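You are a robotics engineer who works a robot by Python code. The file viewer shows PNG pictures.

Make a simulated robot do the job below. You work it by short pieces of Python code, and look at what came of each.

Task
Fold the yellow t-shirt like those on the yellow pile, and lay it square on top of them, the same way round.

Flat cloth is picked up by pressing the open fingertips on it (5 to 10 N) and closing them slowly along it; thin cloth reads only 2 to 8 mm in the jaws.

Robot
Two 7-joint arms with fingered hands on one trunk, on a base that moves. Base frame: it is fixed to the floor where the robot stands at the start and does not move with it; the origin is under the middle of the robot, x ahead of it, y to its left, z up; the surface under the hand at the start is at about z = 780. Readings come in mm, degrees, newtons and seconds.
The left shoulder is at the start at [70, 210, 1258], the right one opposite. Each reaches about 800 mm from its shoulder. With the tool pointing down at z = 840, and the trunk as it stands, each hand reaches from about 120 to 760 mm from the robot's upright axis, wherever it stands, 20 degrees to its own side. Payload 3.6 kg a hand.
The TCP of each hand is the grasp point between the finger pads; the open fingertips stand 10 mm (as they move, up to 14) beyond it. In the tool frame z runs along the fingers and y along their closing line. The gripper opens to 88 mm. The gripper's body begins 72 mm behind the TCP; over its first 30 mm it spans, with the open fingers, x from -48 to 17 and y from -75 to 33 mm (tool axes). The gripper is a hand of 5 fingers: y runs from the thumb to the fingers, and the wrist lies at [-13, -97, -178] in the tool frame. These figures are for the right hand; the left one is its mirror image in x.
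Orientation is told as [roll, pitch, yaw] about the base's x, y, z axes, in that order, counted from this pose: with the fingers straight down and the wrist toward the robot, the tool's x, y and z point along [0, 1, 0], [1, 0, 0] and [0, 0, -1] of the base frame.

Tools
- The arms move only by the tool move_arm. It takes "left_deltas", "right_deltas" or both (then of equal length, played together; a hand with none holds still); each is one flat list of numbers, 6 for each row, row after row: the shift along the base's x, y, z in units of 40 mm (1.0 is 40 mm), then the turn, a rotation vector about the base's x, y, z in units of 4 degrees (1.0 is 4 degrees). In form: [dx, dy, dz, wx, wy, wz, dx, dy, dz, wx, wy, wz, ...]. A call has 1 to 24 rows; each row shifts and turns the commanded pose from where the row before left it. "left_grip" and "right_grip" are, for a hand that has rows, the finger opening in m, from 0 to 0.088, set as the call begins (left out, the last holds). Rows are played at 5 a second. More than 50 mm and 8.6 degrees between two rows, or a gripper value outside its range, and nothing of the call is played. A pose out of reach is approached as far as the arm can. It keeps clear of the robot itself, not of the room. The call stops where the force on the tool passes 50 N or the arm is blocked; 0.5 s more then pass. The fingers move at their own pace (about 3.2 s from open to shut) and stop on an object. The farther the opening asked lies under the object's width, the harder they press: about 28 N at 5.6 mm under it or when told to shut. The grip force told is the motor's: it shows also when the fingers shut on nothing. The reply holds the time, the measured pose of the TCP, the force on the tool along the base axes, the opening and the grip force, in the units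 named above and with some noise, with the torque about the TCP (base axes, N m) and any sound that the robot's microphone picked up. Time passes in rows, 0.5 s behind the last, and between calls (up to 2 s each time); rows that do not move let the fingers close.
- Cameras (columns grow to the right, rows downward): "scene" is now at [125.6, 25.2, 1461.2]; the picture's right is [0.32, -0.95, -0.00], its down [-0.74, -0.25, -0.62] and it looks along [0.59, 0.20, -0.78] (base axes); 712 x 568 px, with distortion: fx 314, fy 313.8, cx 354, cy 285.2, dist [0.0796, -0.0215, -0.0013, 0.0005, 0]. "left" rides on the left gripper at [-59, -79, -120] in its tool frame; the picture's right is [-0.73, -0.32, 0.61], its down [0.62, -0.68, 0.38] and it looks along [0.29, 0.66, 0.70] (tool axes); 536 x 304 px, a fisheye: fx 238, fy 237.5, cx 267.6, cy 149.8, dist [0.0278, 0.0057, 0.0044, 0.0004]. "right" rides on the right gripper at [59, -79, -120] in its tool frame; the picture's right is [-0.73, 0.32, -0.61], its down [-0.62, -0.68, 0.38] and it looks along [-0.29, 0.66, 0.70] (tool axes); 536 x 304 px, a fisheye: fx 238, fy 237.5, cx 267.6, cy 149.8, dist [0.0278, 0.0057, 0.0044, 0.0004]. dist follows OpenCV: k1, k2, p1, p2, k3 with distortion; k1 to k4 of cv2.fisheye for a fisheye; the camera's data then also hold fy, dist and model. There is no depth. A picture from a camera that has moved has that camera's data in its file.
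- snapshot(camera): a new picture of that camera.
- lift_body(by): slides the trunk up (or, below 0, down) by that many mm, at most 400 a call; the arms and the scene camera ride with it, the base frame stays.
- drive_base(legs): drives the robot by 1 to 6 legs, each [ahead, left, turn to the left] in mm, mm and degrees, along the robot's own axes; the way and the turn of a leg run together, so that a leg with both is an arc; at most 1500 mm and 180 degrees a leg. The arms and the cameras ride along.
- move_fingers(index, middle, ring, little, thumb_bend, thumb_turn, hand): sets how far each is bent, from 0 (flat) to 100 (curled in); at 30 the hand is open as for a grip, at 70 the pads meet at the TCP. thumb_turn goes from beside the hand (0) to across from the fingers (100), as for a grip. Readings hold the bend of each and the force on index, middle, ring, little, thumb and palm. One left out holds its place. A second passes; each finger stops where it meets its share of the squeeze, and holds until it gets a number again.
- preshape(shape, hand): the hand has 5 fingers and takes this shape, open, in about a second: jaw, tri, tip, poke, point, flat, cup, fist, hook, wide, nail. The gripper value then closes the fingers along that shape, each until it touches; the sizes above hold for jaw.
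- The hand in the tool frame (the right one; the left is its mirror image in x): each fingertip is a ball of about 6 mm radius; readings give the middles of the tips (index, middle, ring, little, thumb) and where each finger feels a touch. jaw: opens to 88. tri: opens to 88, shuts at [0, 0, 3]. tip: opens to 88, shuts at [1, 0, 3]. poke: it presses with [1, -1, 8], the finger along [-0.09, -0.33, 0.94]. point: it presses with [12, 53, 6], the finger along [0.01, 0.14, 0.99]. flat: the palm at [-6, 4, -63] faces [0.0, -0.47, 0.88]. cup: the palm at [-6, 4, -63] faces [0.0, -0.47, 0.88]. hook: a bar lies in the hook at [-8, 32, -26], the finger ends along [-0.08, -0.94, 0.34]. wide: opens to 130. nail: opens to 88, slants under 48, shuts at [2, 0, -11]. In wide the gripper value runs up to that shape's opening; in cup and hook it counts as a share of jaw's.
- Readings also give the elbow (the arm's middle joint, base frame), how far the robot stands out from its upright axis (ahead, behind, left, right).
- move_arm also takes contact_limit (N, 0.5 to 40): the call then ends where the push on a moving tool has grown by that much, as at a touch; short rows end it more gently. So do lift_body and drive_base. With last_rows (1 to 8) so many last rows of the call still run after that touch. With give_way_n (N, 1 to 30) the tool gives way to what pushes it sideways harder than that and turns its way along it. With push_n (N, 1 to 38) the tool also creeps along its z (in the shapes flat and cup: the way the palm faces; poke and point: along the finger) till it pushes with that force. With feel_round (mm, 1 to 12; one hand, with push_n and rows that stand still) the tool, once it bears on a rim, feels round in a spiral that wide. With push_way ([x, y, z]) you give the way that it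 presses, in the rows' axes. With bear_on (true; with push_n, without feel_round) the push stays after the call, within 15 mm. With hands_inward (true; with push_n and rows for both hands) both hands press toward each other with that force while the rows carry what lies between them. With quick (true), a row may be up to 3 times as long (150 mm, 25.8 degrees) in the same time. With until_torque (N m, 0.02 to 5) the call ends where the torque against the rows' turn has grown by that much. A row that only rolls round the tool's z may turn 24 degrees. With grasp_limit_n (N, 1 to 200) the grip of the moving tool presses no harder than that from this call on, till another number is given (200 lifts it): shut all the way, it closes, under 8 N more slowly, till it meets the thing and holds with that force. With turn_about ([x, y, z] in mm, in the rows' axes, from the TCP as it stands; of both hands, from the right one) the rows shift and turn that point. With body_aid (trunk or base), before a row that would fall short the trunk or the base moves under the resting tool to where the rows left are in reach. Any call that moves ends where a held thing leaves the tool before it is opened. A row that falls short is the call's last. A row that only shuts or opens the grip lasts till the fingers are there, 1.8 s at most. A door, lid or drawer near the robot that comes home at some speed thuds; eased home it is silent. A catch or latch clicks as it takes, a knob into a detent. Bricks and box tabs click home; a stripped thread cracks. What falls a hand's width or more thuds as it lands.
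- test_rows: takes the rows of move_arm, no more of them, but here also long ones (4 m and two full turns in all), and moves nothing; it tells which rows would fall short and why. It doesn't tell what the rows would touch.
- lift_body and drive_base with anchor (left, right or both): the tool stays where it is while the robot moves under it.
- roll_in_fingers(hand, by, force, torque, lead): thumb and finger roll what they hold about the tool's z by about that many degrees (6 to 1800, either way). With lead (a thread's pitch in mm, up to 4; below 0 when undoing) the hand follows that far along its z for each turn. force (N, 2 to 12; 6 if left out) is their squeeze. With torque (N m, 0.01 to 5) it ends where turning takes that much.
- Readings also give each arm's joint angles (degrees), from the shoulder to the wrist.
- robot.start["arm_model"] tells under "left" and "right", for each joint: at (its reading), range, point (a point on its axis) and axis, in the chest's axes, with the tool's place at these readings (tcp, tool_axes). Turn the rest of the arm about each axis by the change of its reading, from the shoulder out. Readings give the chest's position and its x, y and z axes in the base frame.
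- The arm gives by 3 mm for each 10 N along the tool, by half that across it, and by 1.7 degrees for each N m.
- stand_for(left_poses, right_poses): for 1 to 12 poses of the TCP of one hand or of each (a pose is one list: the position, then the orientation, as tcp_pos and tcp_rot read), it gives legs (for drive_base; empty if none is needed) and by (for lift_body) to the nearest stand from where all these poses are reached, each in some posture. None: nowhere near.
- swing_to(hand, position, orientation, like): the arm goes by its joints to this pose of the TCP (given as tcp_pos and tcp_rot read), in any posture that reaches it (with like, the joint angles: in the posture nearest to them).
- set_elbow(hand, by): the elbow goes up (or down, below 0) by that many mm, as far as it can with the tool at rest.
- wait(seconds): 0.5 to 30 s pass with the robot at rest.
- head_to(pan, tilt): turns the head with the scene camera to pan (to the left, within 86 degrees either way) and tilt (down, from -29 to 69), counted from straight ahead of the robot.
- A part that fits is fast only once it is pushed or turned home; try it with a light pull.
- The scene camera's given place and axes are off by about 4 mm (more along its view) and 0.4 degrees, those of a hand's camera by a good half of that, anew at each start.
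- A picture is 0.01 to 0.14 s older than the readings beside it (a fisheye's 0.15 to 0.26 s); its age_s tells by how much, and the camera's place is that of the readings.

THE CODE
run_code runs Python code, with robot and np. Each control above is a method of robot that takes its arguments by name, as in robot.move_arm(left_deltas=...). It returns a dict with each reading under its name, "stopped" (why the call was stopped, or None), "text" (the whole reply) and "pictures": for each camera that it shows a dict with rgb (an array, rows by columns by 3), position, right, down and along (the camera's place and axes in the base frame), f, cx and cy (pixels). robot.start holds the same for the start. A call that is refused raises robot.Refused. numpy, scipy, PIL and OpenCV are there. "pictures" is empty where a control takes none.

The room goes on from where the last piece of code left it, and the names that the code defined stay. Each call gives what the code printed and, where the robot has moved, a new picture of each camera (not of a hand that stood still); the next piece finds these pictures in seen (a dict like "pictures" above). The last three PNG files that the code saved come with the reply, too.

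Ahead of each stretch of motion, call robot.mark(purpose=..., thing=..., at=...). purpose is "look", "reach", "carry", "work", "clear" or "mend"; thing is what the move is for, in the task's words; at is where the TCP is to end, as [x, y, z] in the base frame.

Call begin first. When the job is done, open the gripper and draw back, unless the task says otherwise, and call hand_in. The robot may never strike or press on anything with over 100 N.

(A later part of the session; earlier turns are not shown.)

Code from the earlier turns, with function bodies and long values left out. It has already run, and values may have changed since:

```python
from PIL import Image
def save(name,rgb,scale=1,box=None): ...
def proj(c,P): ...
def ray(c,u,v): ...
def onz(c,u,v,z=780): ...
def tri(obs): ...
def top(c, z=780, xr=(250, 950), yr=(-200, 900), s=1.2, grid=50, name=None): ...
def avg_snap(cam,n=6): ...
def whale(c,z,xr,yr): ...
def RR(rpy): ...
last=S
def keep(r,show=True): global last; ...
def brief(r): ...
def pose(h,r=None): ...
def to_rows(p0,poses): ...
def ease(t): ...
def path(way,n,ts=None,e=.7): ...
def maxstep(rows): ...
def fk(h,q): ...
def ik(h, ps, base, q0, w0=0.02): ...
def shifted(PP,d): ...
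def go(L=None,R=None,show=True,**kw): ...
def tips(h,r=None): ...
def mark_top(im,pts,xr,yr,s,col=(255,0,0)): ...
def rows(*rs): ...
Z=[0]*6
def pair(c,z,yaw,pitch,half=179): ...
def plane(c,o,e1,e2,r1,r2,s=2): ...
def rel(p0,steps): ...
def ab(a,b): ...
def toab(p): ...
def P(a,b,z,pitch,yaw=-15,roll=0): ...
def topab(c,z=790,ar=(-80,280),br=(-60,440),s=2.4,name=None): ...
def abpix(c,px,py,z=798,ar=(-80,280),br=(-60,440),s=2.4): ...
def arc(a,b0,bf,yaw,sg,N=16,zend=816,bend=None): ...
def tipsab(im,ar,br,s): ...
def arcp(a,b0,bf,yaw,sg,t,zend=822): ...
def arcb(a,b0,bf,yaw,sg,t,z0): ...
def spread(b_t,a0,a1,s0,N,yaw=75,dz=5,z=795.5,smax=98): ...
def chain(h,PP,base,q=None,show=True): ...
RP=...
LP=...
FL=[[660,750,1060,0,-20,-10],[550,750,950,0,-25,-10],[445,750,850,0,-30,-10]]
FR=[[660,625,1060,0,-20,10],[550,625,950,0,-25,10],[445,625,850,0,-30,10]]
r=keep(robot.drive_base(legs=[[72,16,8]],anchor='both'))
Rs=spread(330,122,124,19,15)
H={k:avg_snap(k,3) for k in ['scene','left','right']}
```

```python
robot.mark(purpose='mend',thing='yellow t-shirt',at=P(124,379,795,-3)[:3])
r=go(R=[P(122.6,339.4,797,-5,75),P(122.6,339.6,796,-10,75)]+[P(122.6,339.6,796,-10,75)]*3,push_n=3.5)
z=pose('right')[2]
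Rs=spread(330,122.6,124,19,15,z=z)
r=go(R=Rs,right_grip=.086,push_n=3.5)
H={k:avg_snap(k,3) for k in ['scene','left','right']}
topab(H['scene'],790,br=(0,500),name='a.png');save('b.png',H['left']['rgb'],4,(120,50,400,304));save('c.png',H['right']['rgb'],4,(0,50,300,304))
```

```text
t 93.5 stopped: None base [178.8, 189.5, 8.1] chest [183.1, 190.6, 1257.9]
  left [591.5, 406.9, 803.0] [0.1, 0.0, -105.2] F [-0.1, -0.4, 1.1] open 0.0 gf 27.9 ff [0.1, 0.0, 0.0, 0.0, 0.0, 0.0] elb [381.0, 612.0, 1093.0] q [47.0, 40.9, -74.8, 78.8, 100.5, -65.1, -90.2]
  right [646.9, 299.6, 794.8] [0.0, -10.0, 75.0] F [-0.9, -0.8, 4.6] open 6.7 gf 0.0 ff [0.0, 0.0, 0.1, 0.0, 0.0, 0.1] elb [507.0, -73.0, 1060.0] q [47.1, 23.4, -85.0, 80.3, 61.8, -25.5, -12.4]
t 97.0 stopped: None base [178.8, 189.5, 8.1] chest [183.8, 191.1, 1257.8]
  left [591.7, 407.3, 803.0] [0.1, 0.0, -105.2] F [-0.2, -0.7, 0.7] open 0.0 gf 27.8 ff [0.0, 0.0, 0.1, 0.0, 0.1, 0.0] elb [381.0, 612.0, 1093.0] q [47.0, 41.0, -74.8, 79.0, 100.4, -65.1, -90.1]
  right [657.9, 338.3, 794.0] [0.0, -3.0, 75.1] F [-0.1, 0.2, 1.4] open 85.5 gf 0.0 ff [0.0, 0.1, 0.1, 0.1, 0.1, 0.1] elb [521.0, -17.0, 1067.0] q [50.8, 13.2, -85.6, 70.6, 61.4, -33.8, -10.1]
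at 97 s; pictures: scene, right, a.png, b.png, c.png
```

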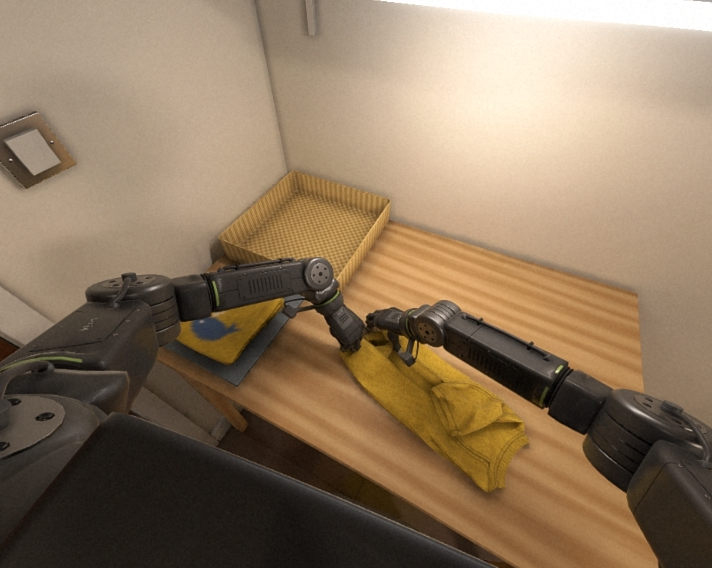

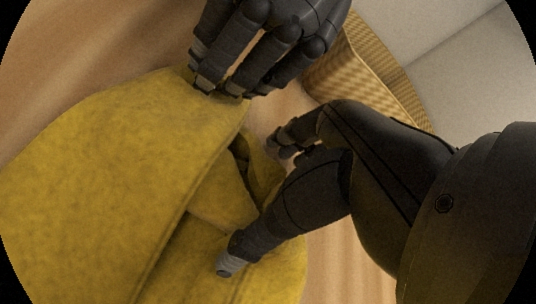

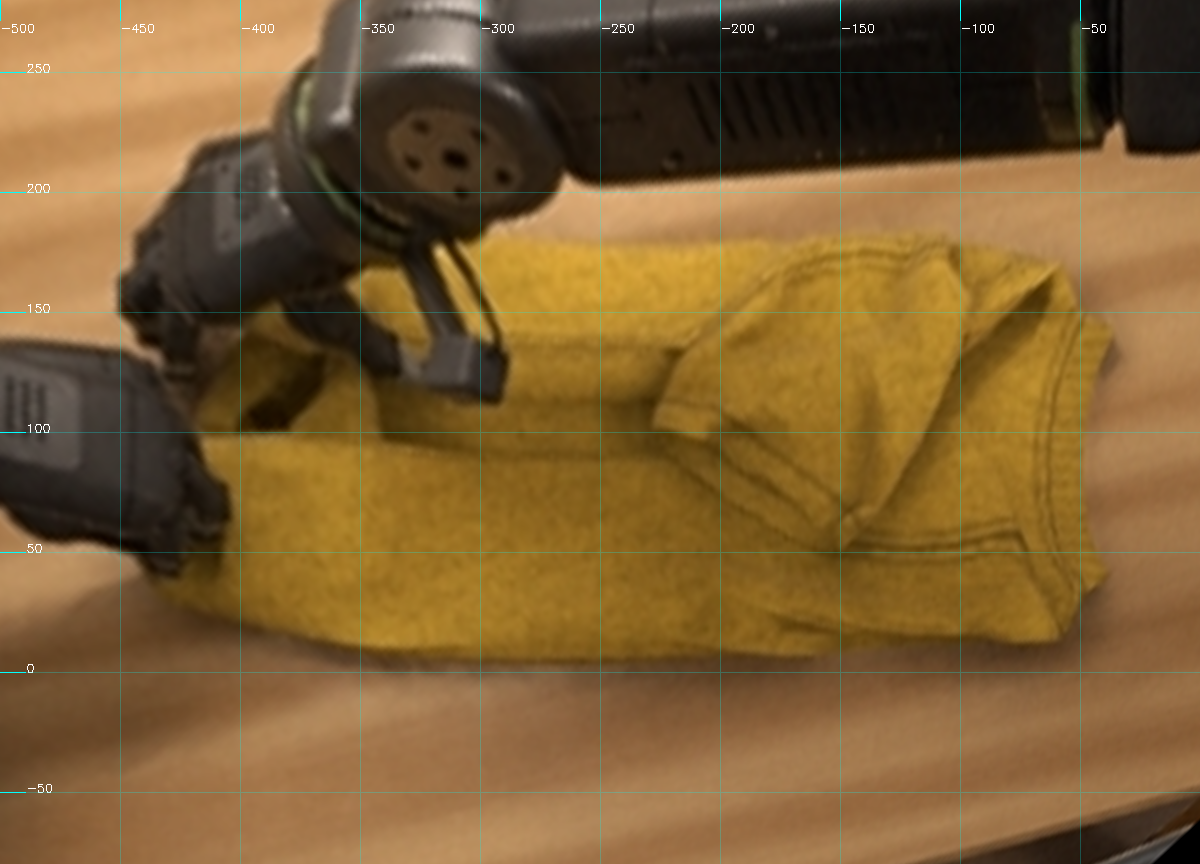

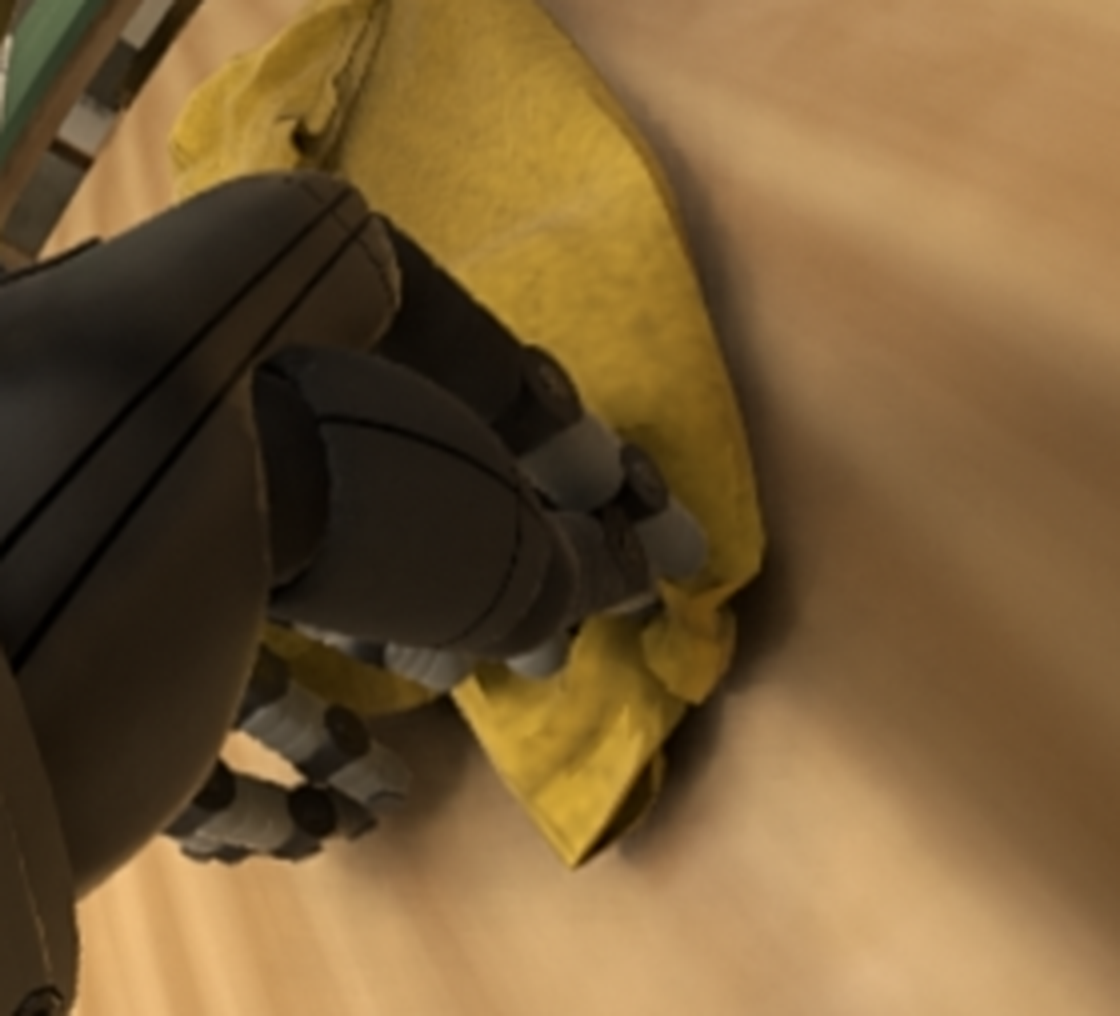

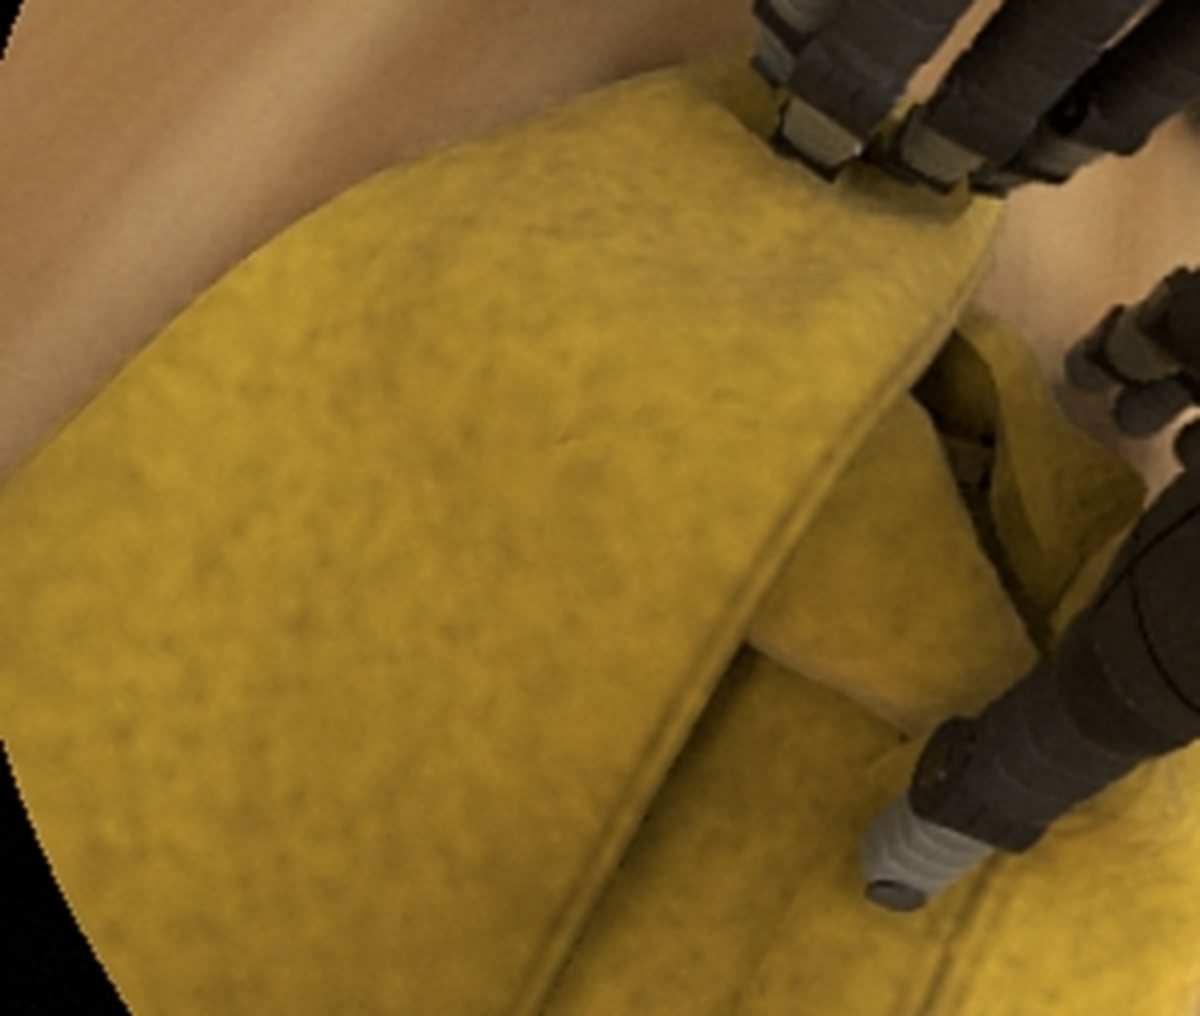

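```python
robot.mark(purpose='mend',thing='yellow t-shirt',at=P(-35,425,835,0)[:3])
L=path([pose('left'),P(20,432,828,0,-105),P(-35,425,835,0,-105)],8,ts=[0,.42,1])
r=go(L=L)
H={k:avg_snap(k,3) for k in ['scene','left','right']}
topab(H['scene'],790,br=(0,500),name='a.png');save('b.png',H['left']['rgb'],4,(120,50,400,304));save('c.png',H['right']['rgb'],4,(0,20,320,304))
```

```text
t 99.1 stopped: None base [178.8, 189.5, 8.1] chest [183.3, 191.3, 1257.8]
  left [516.3, 422.9, 835.3] [0.2, 0.0, -105.1] F [0.8, -1.1, -0.6] open 0.0 gf 27.5 ff [0.0, 0.0, 0.0, 0.1, 0.0, 0.1] elb [323.0, 663.0, 1119.0] q [42.4, 55.9, -74.0, 101.5, 98.0, -61.2, -82.4]
  right [657.8, 338.7, 794.2] [0.0, -3.0, 75.0] F [-0.7, 1.0, 1.5] open 85.8 gf 0.1 ff [0.0, 0.0, 0.0, 0.0, 0.1, 0.0] elb [521.0, -16.0, 1067.0] q [50.8, 13.1, -85.5, 70.5, 61.5, -33.8, -10.1]
at 99 s; pictures: scene, left, a.png, b.png, c.png
```

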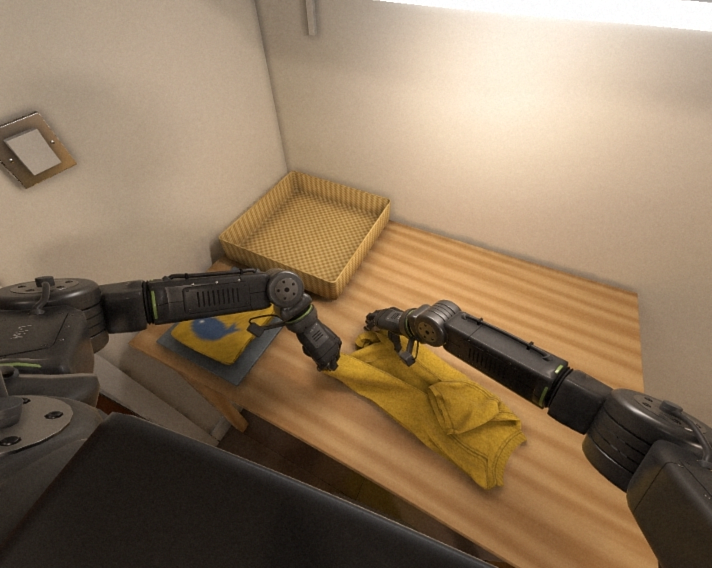

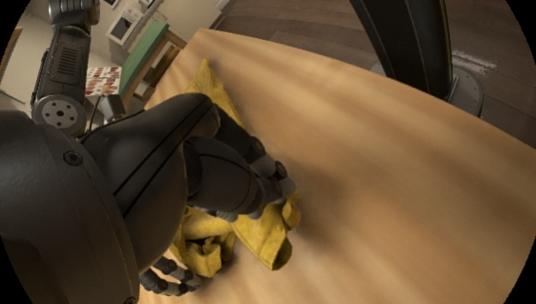

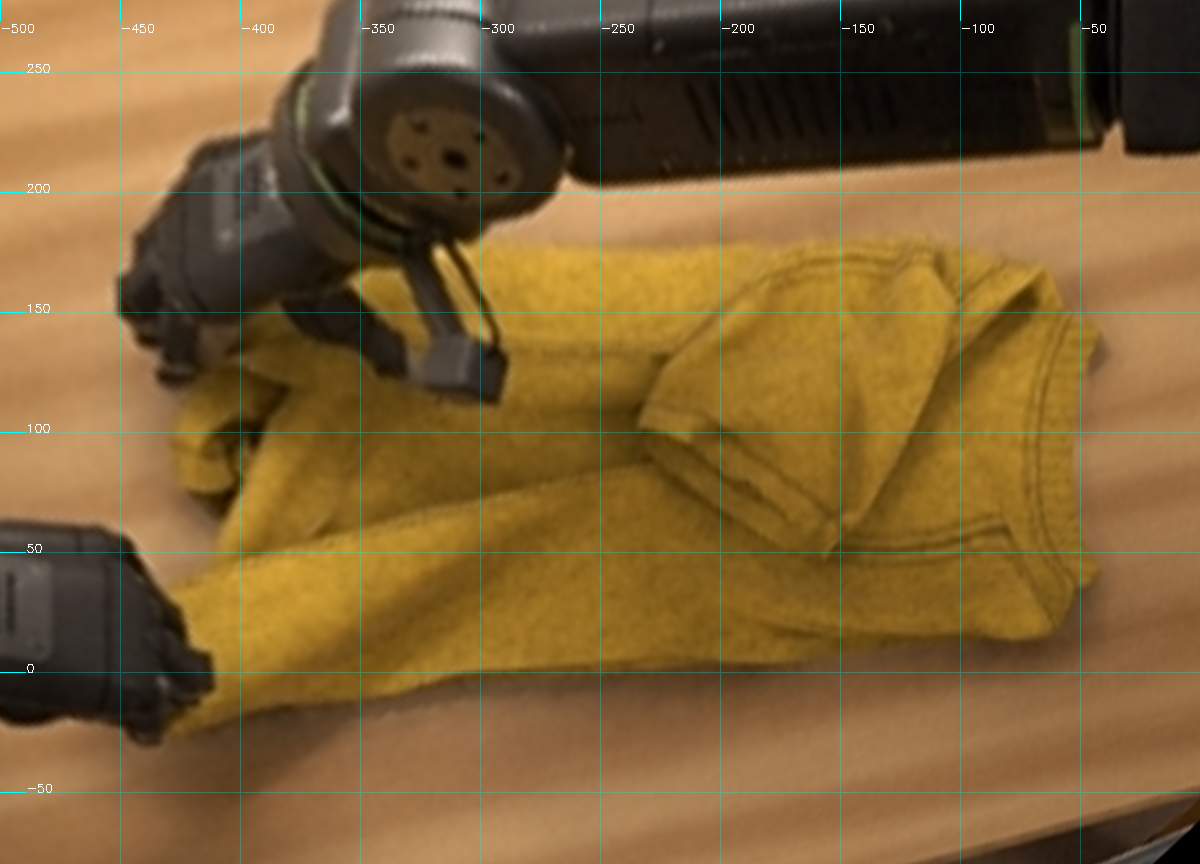

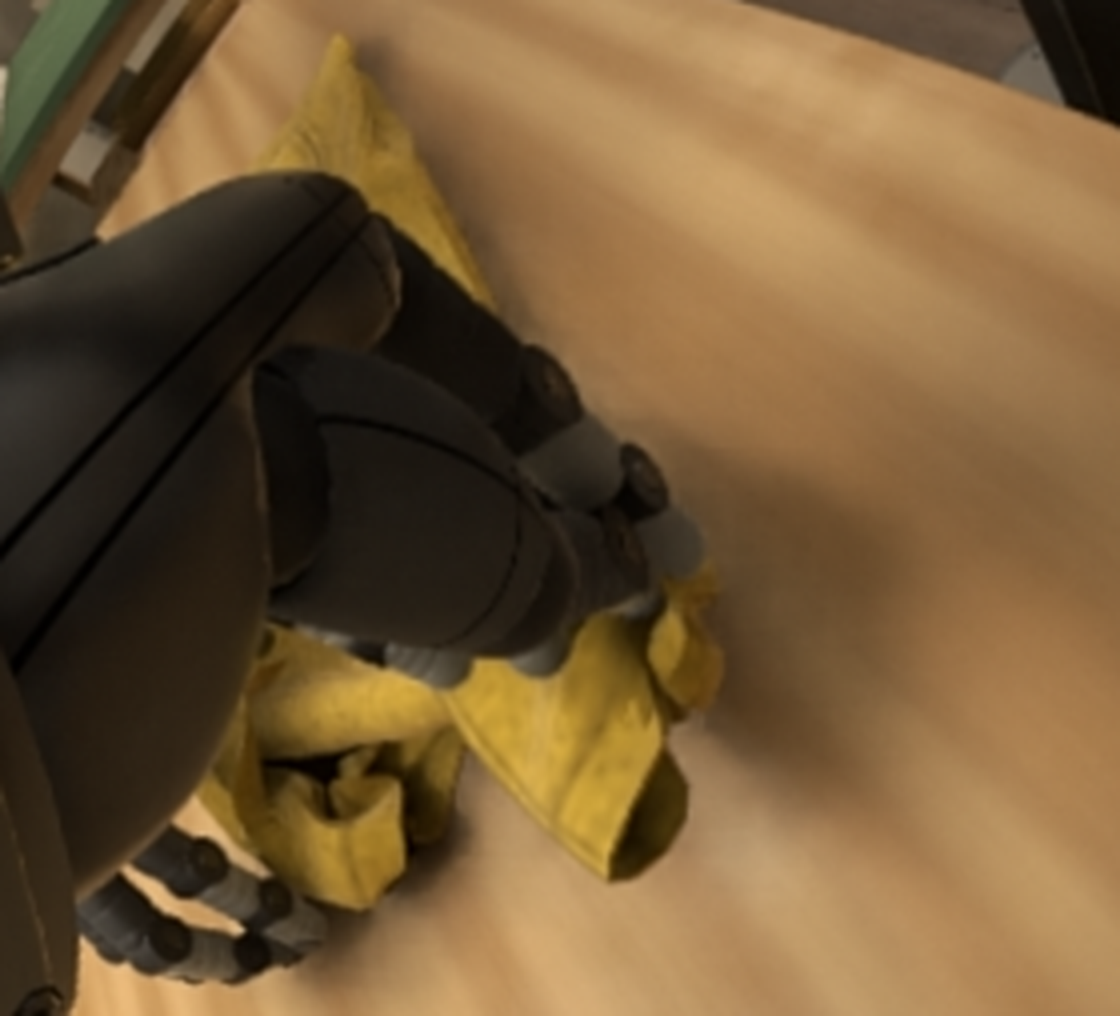

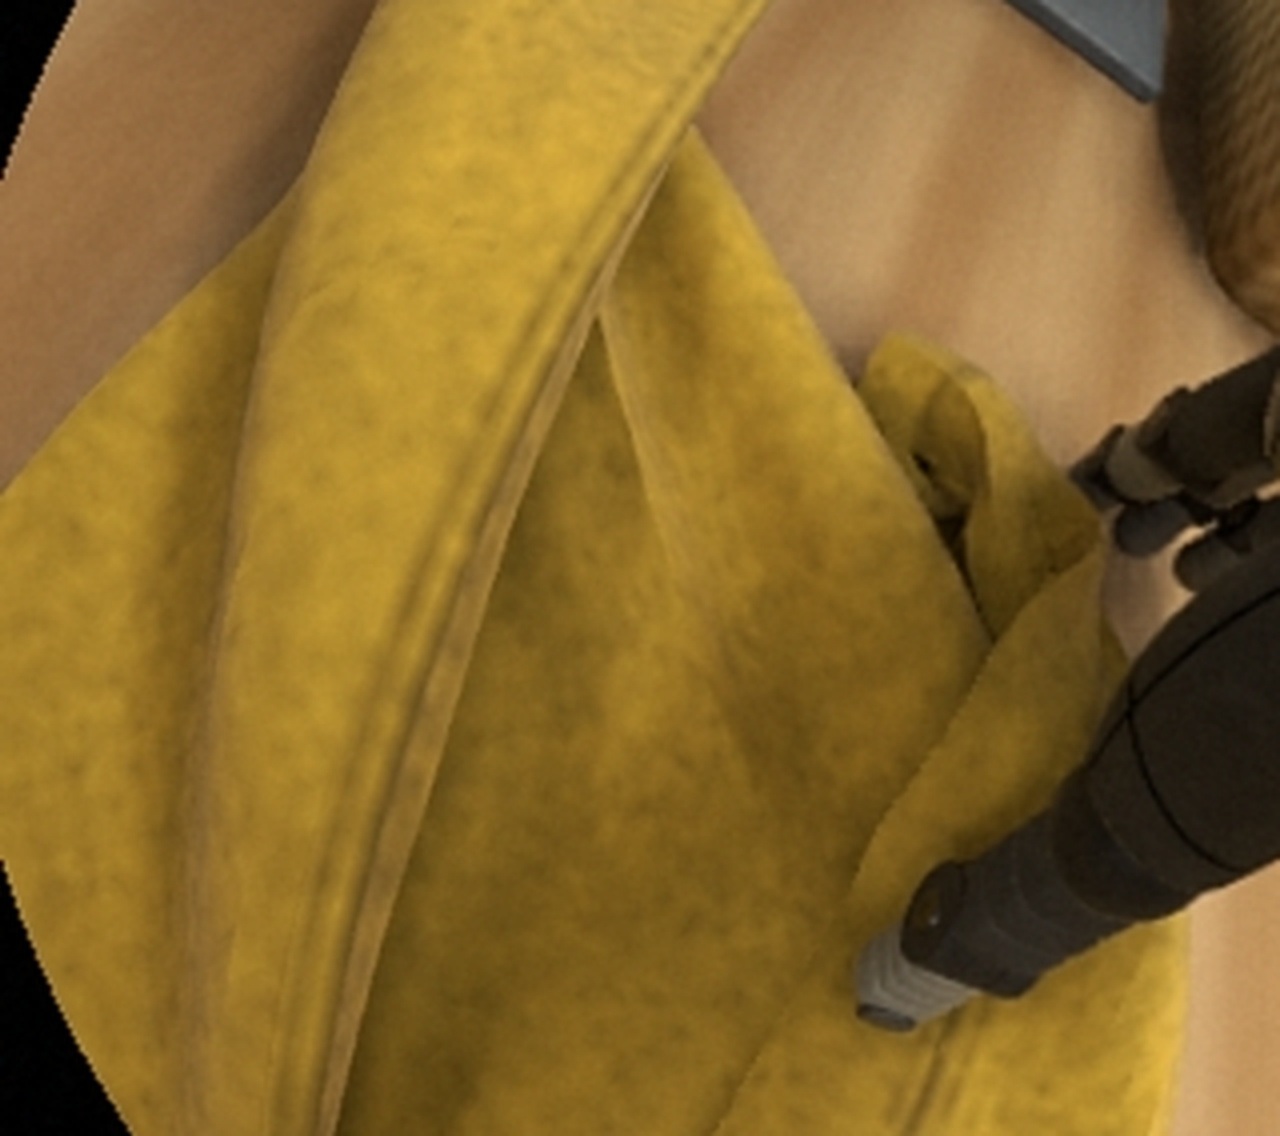

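```python
robot.mark(purpose='mend',thing='yellow t-shirt',at=P(90,417,792,0)[:3])
R=path([pose('right'),P(122,381,826,-2,75),P(100,408,836,0,77),P(90,417,822,0,78)],9,ts=[0,.35,.7,1],e=.4)
t=robot.test_rows(right_deltas=to_rows(pose('right'),list(R)+[P(90,417,791,0,78),P(138,458,835,0,70)]));print(t['text'][:200])
r=go(R=R[:3],show=False)
r=go(R=list(R[3:])+[R[-1]]*3,right_grip=.028)
H={k:avg_snap(k,4) for k in ['scene','left','right']}
ar=(0,180);br=(330,480)
Image.fromarray(np.hstack([tipsab(topab(H[k],795,ar,br,3.6),ar,br,3.6) for k in ['left','right','scene']])).save('b.png')
save('c.png',H['right']['rgb'],4,(60,60,340,304))
```

```text
every row is in reach
right fingertips at the last pose, as now bent (base frame): [[704.0, 458.0, 833.0], [717.0, 453.0, 832.0], [730.0, 448.0, 835.0], [742.0, 442.0, 850.0], [674.0, 364.0, 833.0]]
t 102.1 stopped: None base [178.8, 189.5, 8.1] chest [183.6, 191.5, 1257.8]
  left [516.2, 422.8, 835.4] [0.1, -0.1, -105.2] F [0.0, -0.5, -0.5] open 0.0 gf 28.4 ff [0.1, 0.0, 0.0, 0.0, 0.0, 0.0] elb [323.0, 663.0, 1119.0] q [42.4, 55.9, -74.0, 101.5, 98.0, -61.3, -82.4]
  right [634.8, 383.3, 822.5] [0.1, 0.0, 78.0] F [0.3, 0.7, 0.5] open 26.6 gf 0.0 ff [0.0, 0.1, 0.0, 0.1, 0.0, 0.0] elb [526.0, 19.0, 1075.9] q [53.4, 6.8, -85.5, 71.1, 58.4, -41.6, -5.1]
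at 102 s; pictures: scene, right, b.png, c.png
```

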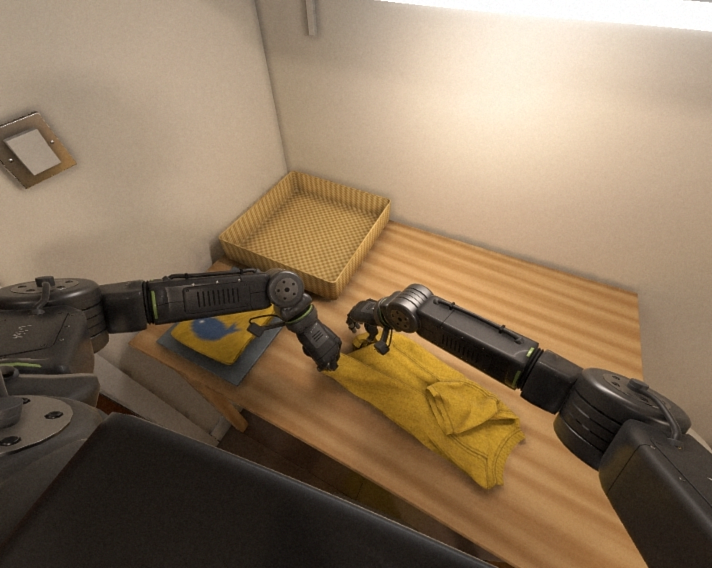

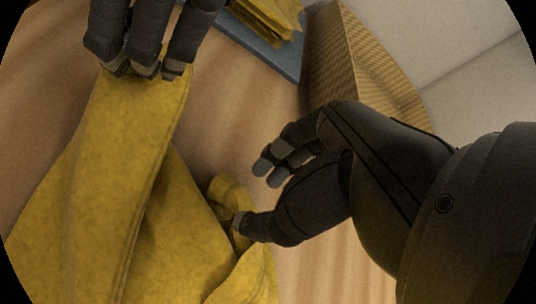

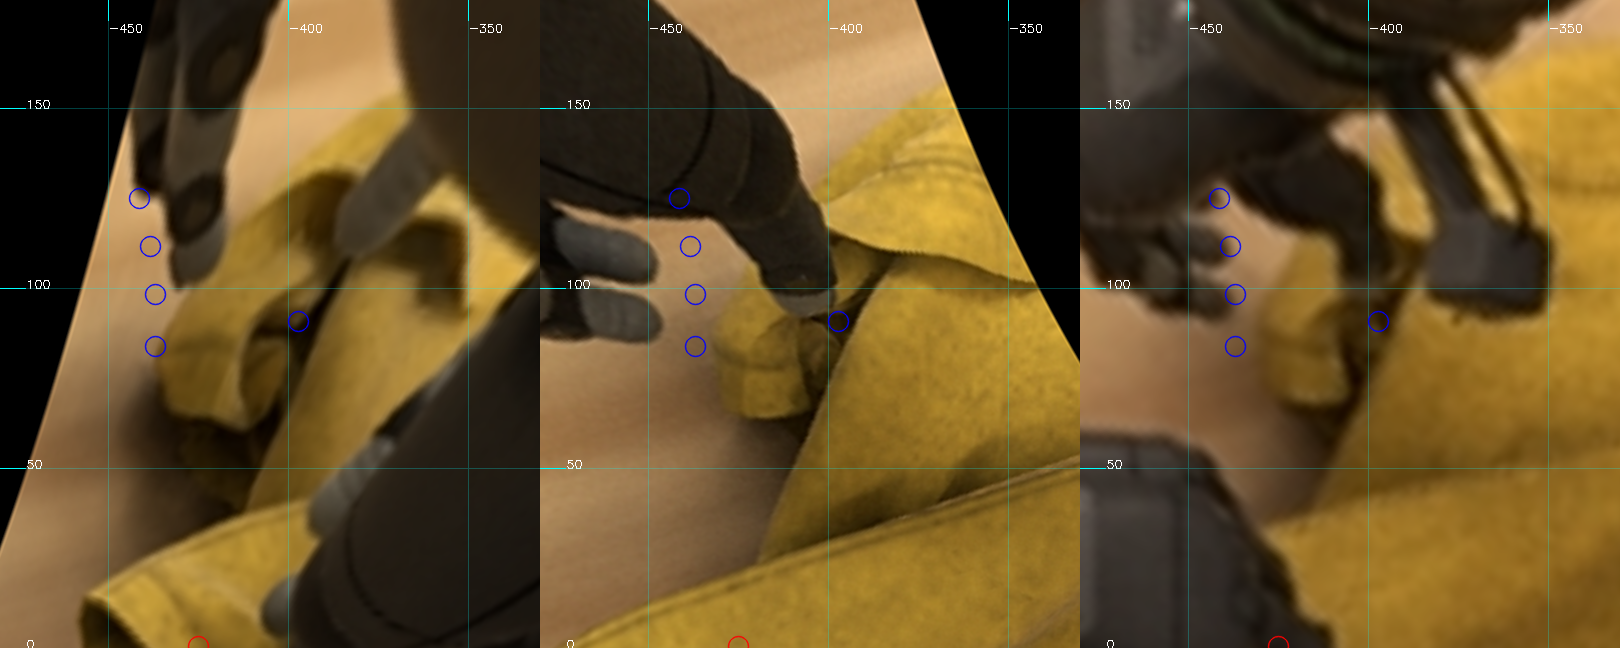

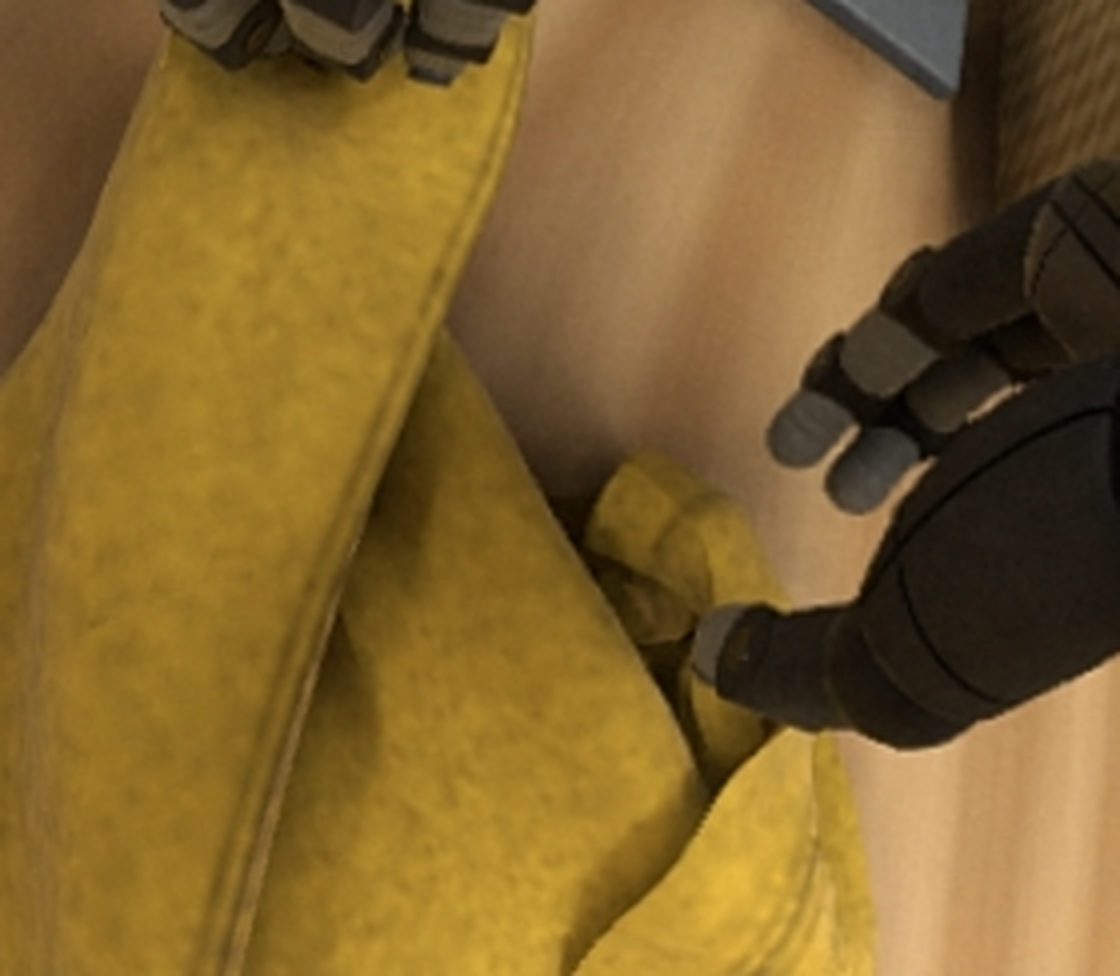

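```python
r=go(R=[P(88,419,812,0,78),P(87,420.5,802,0,78),P(87,420.5,797,0,78)]+[P(87,420.5,797,0,78)]*4,push_n=4)
r=keep(robot.move_arm(right_deltas=rows(*[Z]*5),push_n=4,right_grip=0,grasp_limit_n=15))
print(r['right_fingertips'])
R=path([pose('right'),P(96,428,812,0,76)],4)
r=go(R=R);print(r['right_fingertips'])
H={k:avg_snap(k,3) for k in ['scene','left','right']}
save('b.png',H['left']['rgb'],4,(120,50,400,304));save('c.png',H['right']['rgb'],4,(60,60,340,304))
```

```text
t 103.7 stopped: None base [178.8, 189.5, 8.1] chest [183.5, 191.6, 1257.8]
  left [516.2, 422.8, 835.3] [0.1, -0.1, -105.2] F [0.4, -0.3, -0.4] open 0.0 gf 28.0 ff [0.0, 0.1, 0.0, 0.0, 0.1, 0.0] elb [323.0, 663.0, 1119.0] q [42.4, 55.9, -74.0, 101.5, 98.0, -61.3, -82.4]
  right [632.7, 387.4, 793.2] [0.1, 0.0, 78.0] F [0.0, 0.4, 0.9] open 27.4 gf 0.1 ff [0.0, 0.0, 0.0, 0.0, 0.0, 0.1] elb [516.0, 32.0, 1065.0] q [50.9, 4.1, -86.0, 64.7, 59.1, -38.1, -8.9]
t 106.5 stopped: None base [178.8, 189.5, 8.1] chest [183.2, 191.6, 1257.8]
  left [516.1, 422.9, 835.3] [0.1, -0.1, -105.1] F [0.2, -0.7, -0.6] open 0.0 gf 28.2 ff [0.0, 0.0, 0.0, 0.0, 0.0, 0.0] elb [323.0, 663.0, 1119.0] q [42.4, 55.8, -74.0, 101.4, 98.0, -61.3, -82.4]
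  right [632.4, 387.6, 792.4] [0.1, 0.0, 78.0] F [0.3, 1.1, 4.0] open 0.0 gf 15.6 ff [0.0, 0.0, 0.0, 0.0, 0.0, 0.0] elb [516.0, 33.0, 1065.0] q [50.8, 3.9, -86.0, 64.4, 59.2, -38.0, -9.1]
[[1.3, 4.0, 3.8], [-7.7, 2.4, 2.7], [-22.8, -0.8, 1.0], [-36.3, 1.7, -10.1], [-0.7, -9.9, 3.8]]
t 107.6 stopped: None base [178.8, 189.5, 8.1] chest [183.6, 191.8, 1257.8]
  left [516.2, 422.9, 835.3] [0.1, -0.1, -105.2] F [0.0, -0.4, -0.4] open 0.0 gf 27.9 ff [0.0, 0.0, 0.0, 0.0, 0.0, 0.0] elb [323.0, 663.0, 1119.0] q [42.4, 55.9, -74.0, 101.6, 98.0, -61.3, -82.4]
  right [643.8, 392.4, 810.9] [-0.2, -0.1, 76.2] F [-0.6, 0.4, 0.7] open 0.0 gf 15.2 ff [0.0, 0.0, 0.1, 0.0, 0.0, 0.1] elb [521.0, 34.0, 1072.0] q [52.4, 3.8, -84.8, 65.4, 57.9, -39.9, -6.0]
[[1.3, 4.0, 3.8], [-7.7, 2.4, 2.7], [-22.8, -0.8, 1.0], [-36.3, 1.7, -10.1], [-0.7, -9.9, 3.8]]
at 108 s; pictures: scene, right, b.png, c.png
```

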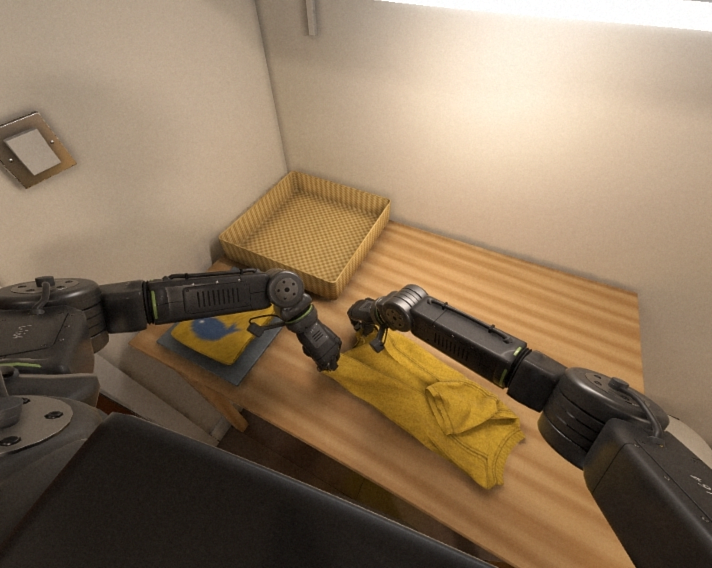

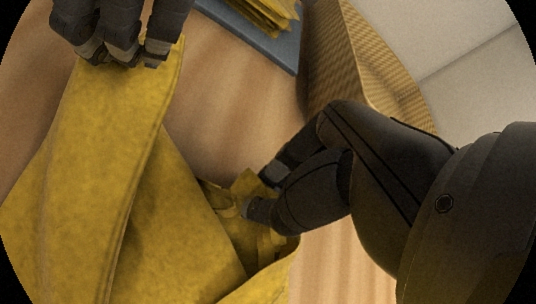

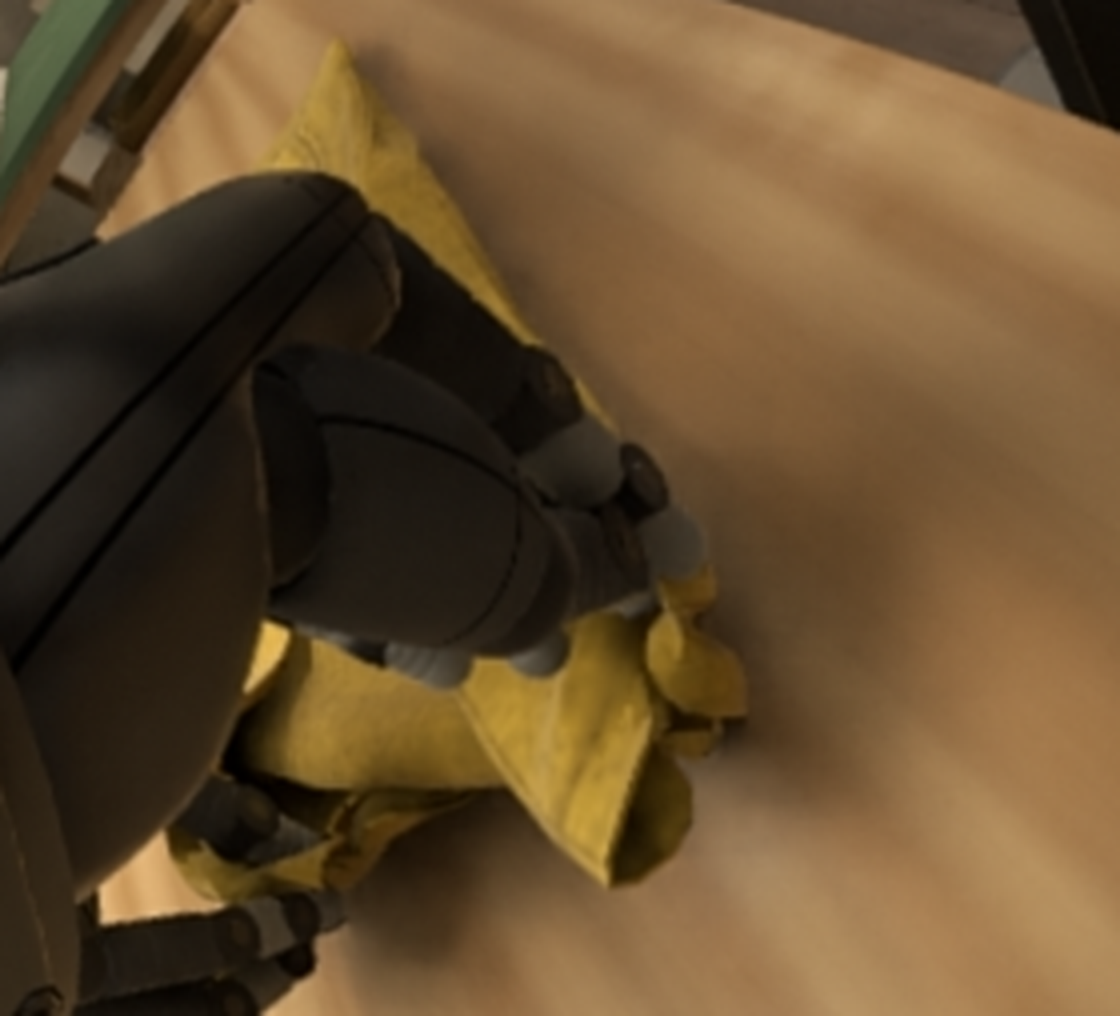

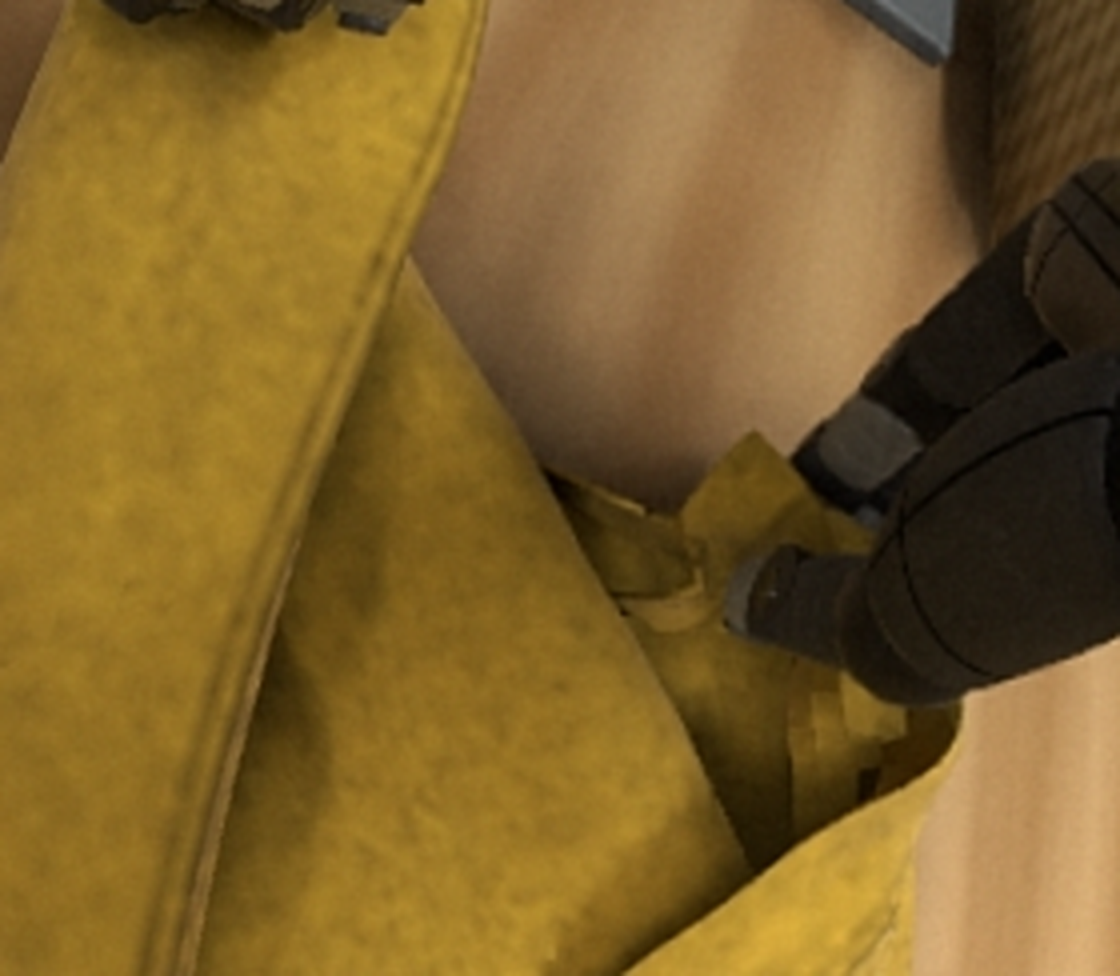

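```python
L=path([pose('left'),P(5,456,836,0,-105)],8)
R=path([pose('right'),P(140,458,836,0,66)],8)
t=robot.test_rows(left_deltas=to_rows(pose('left'),L),right_deltas=to_rows(pose('right'),R));print(t['text'][:200])
assert t['text'].startswith('every')
robot.mark(purpose='mend',thing='yellow t-shirt',at=R[-1][:3])
r=go(L,R)
H={k:avg_snap(k,3) for k in ['scene','left','right']}
topab(H['scene'],795,br=(0,500),name='a.png');save('b.png',H['left']['rgb'],4,(120,50,400,304));save('c.png',H['right']['rgb'],4,(0,20,320,304))
```

```text
every row is in reach
left fingertips at the last pose, as now bent (base frame): [[558.0, 445.0, 834.0], [571.0, 436.0, 831.0], [585.0, 439.0, 835.0], [597.0, 434.0, 846.0], [566.0, 442.0, 835.0]]
ri
t 109.7 stopped: None base [178.8, 189.5, 8.1] chest [184.0, 191.8, 1257.4]
  left [562.5, 442.6, 836.1] [0.0, -0.1, -104.8] F [-0.3, -0.9, 0.0] open 0.0 gf 28.3 ff [0.0, 0.0, 0.0, 0.1, 0.0, 0.1] elb [347.0, 649.0, 1114.0] q [45.6, 51.0, -71.8, 89.9, 101.6, -66.9, -88.2]
  right [694.3, 409.7, 835.8] [0.1, 0.1, 66.0] F [0.1, 0.1, 0.0] open 0.0 gf 15.1 ff [0.0, 0.1, 0.0, 0.1, 0.0, 0.1] elb [532.0, 67.0, 1098.0] q [58.1, -1.9, -85.4, 54.8, 59.3, -39.4, 1.7]
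at 110 s; pictures: scene, right, left, a.png, b.png, c.png
```

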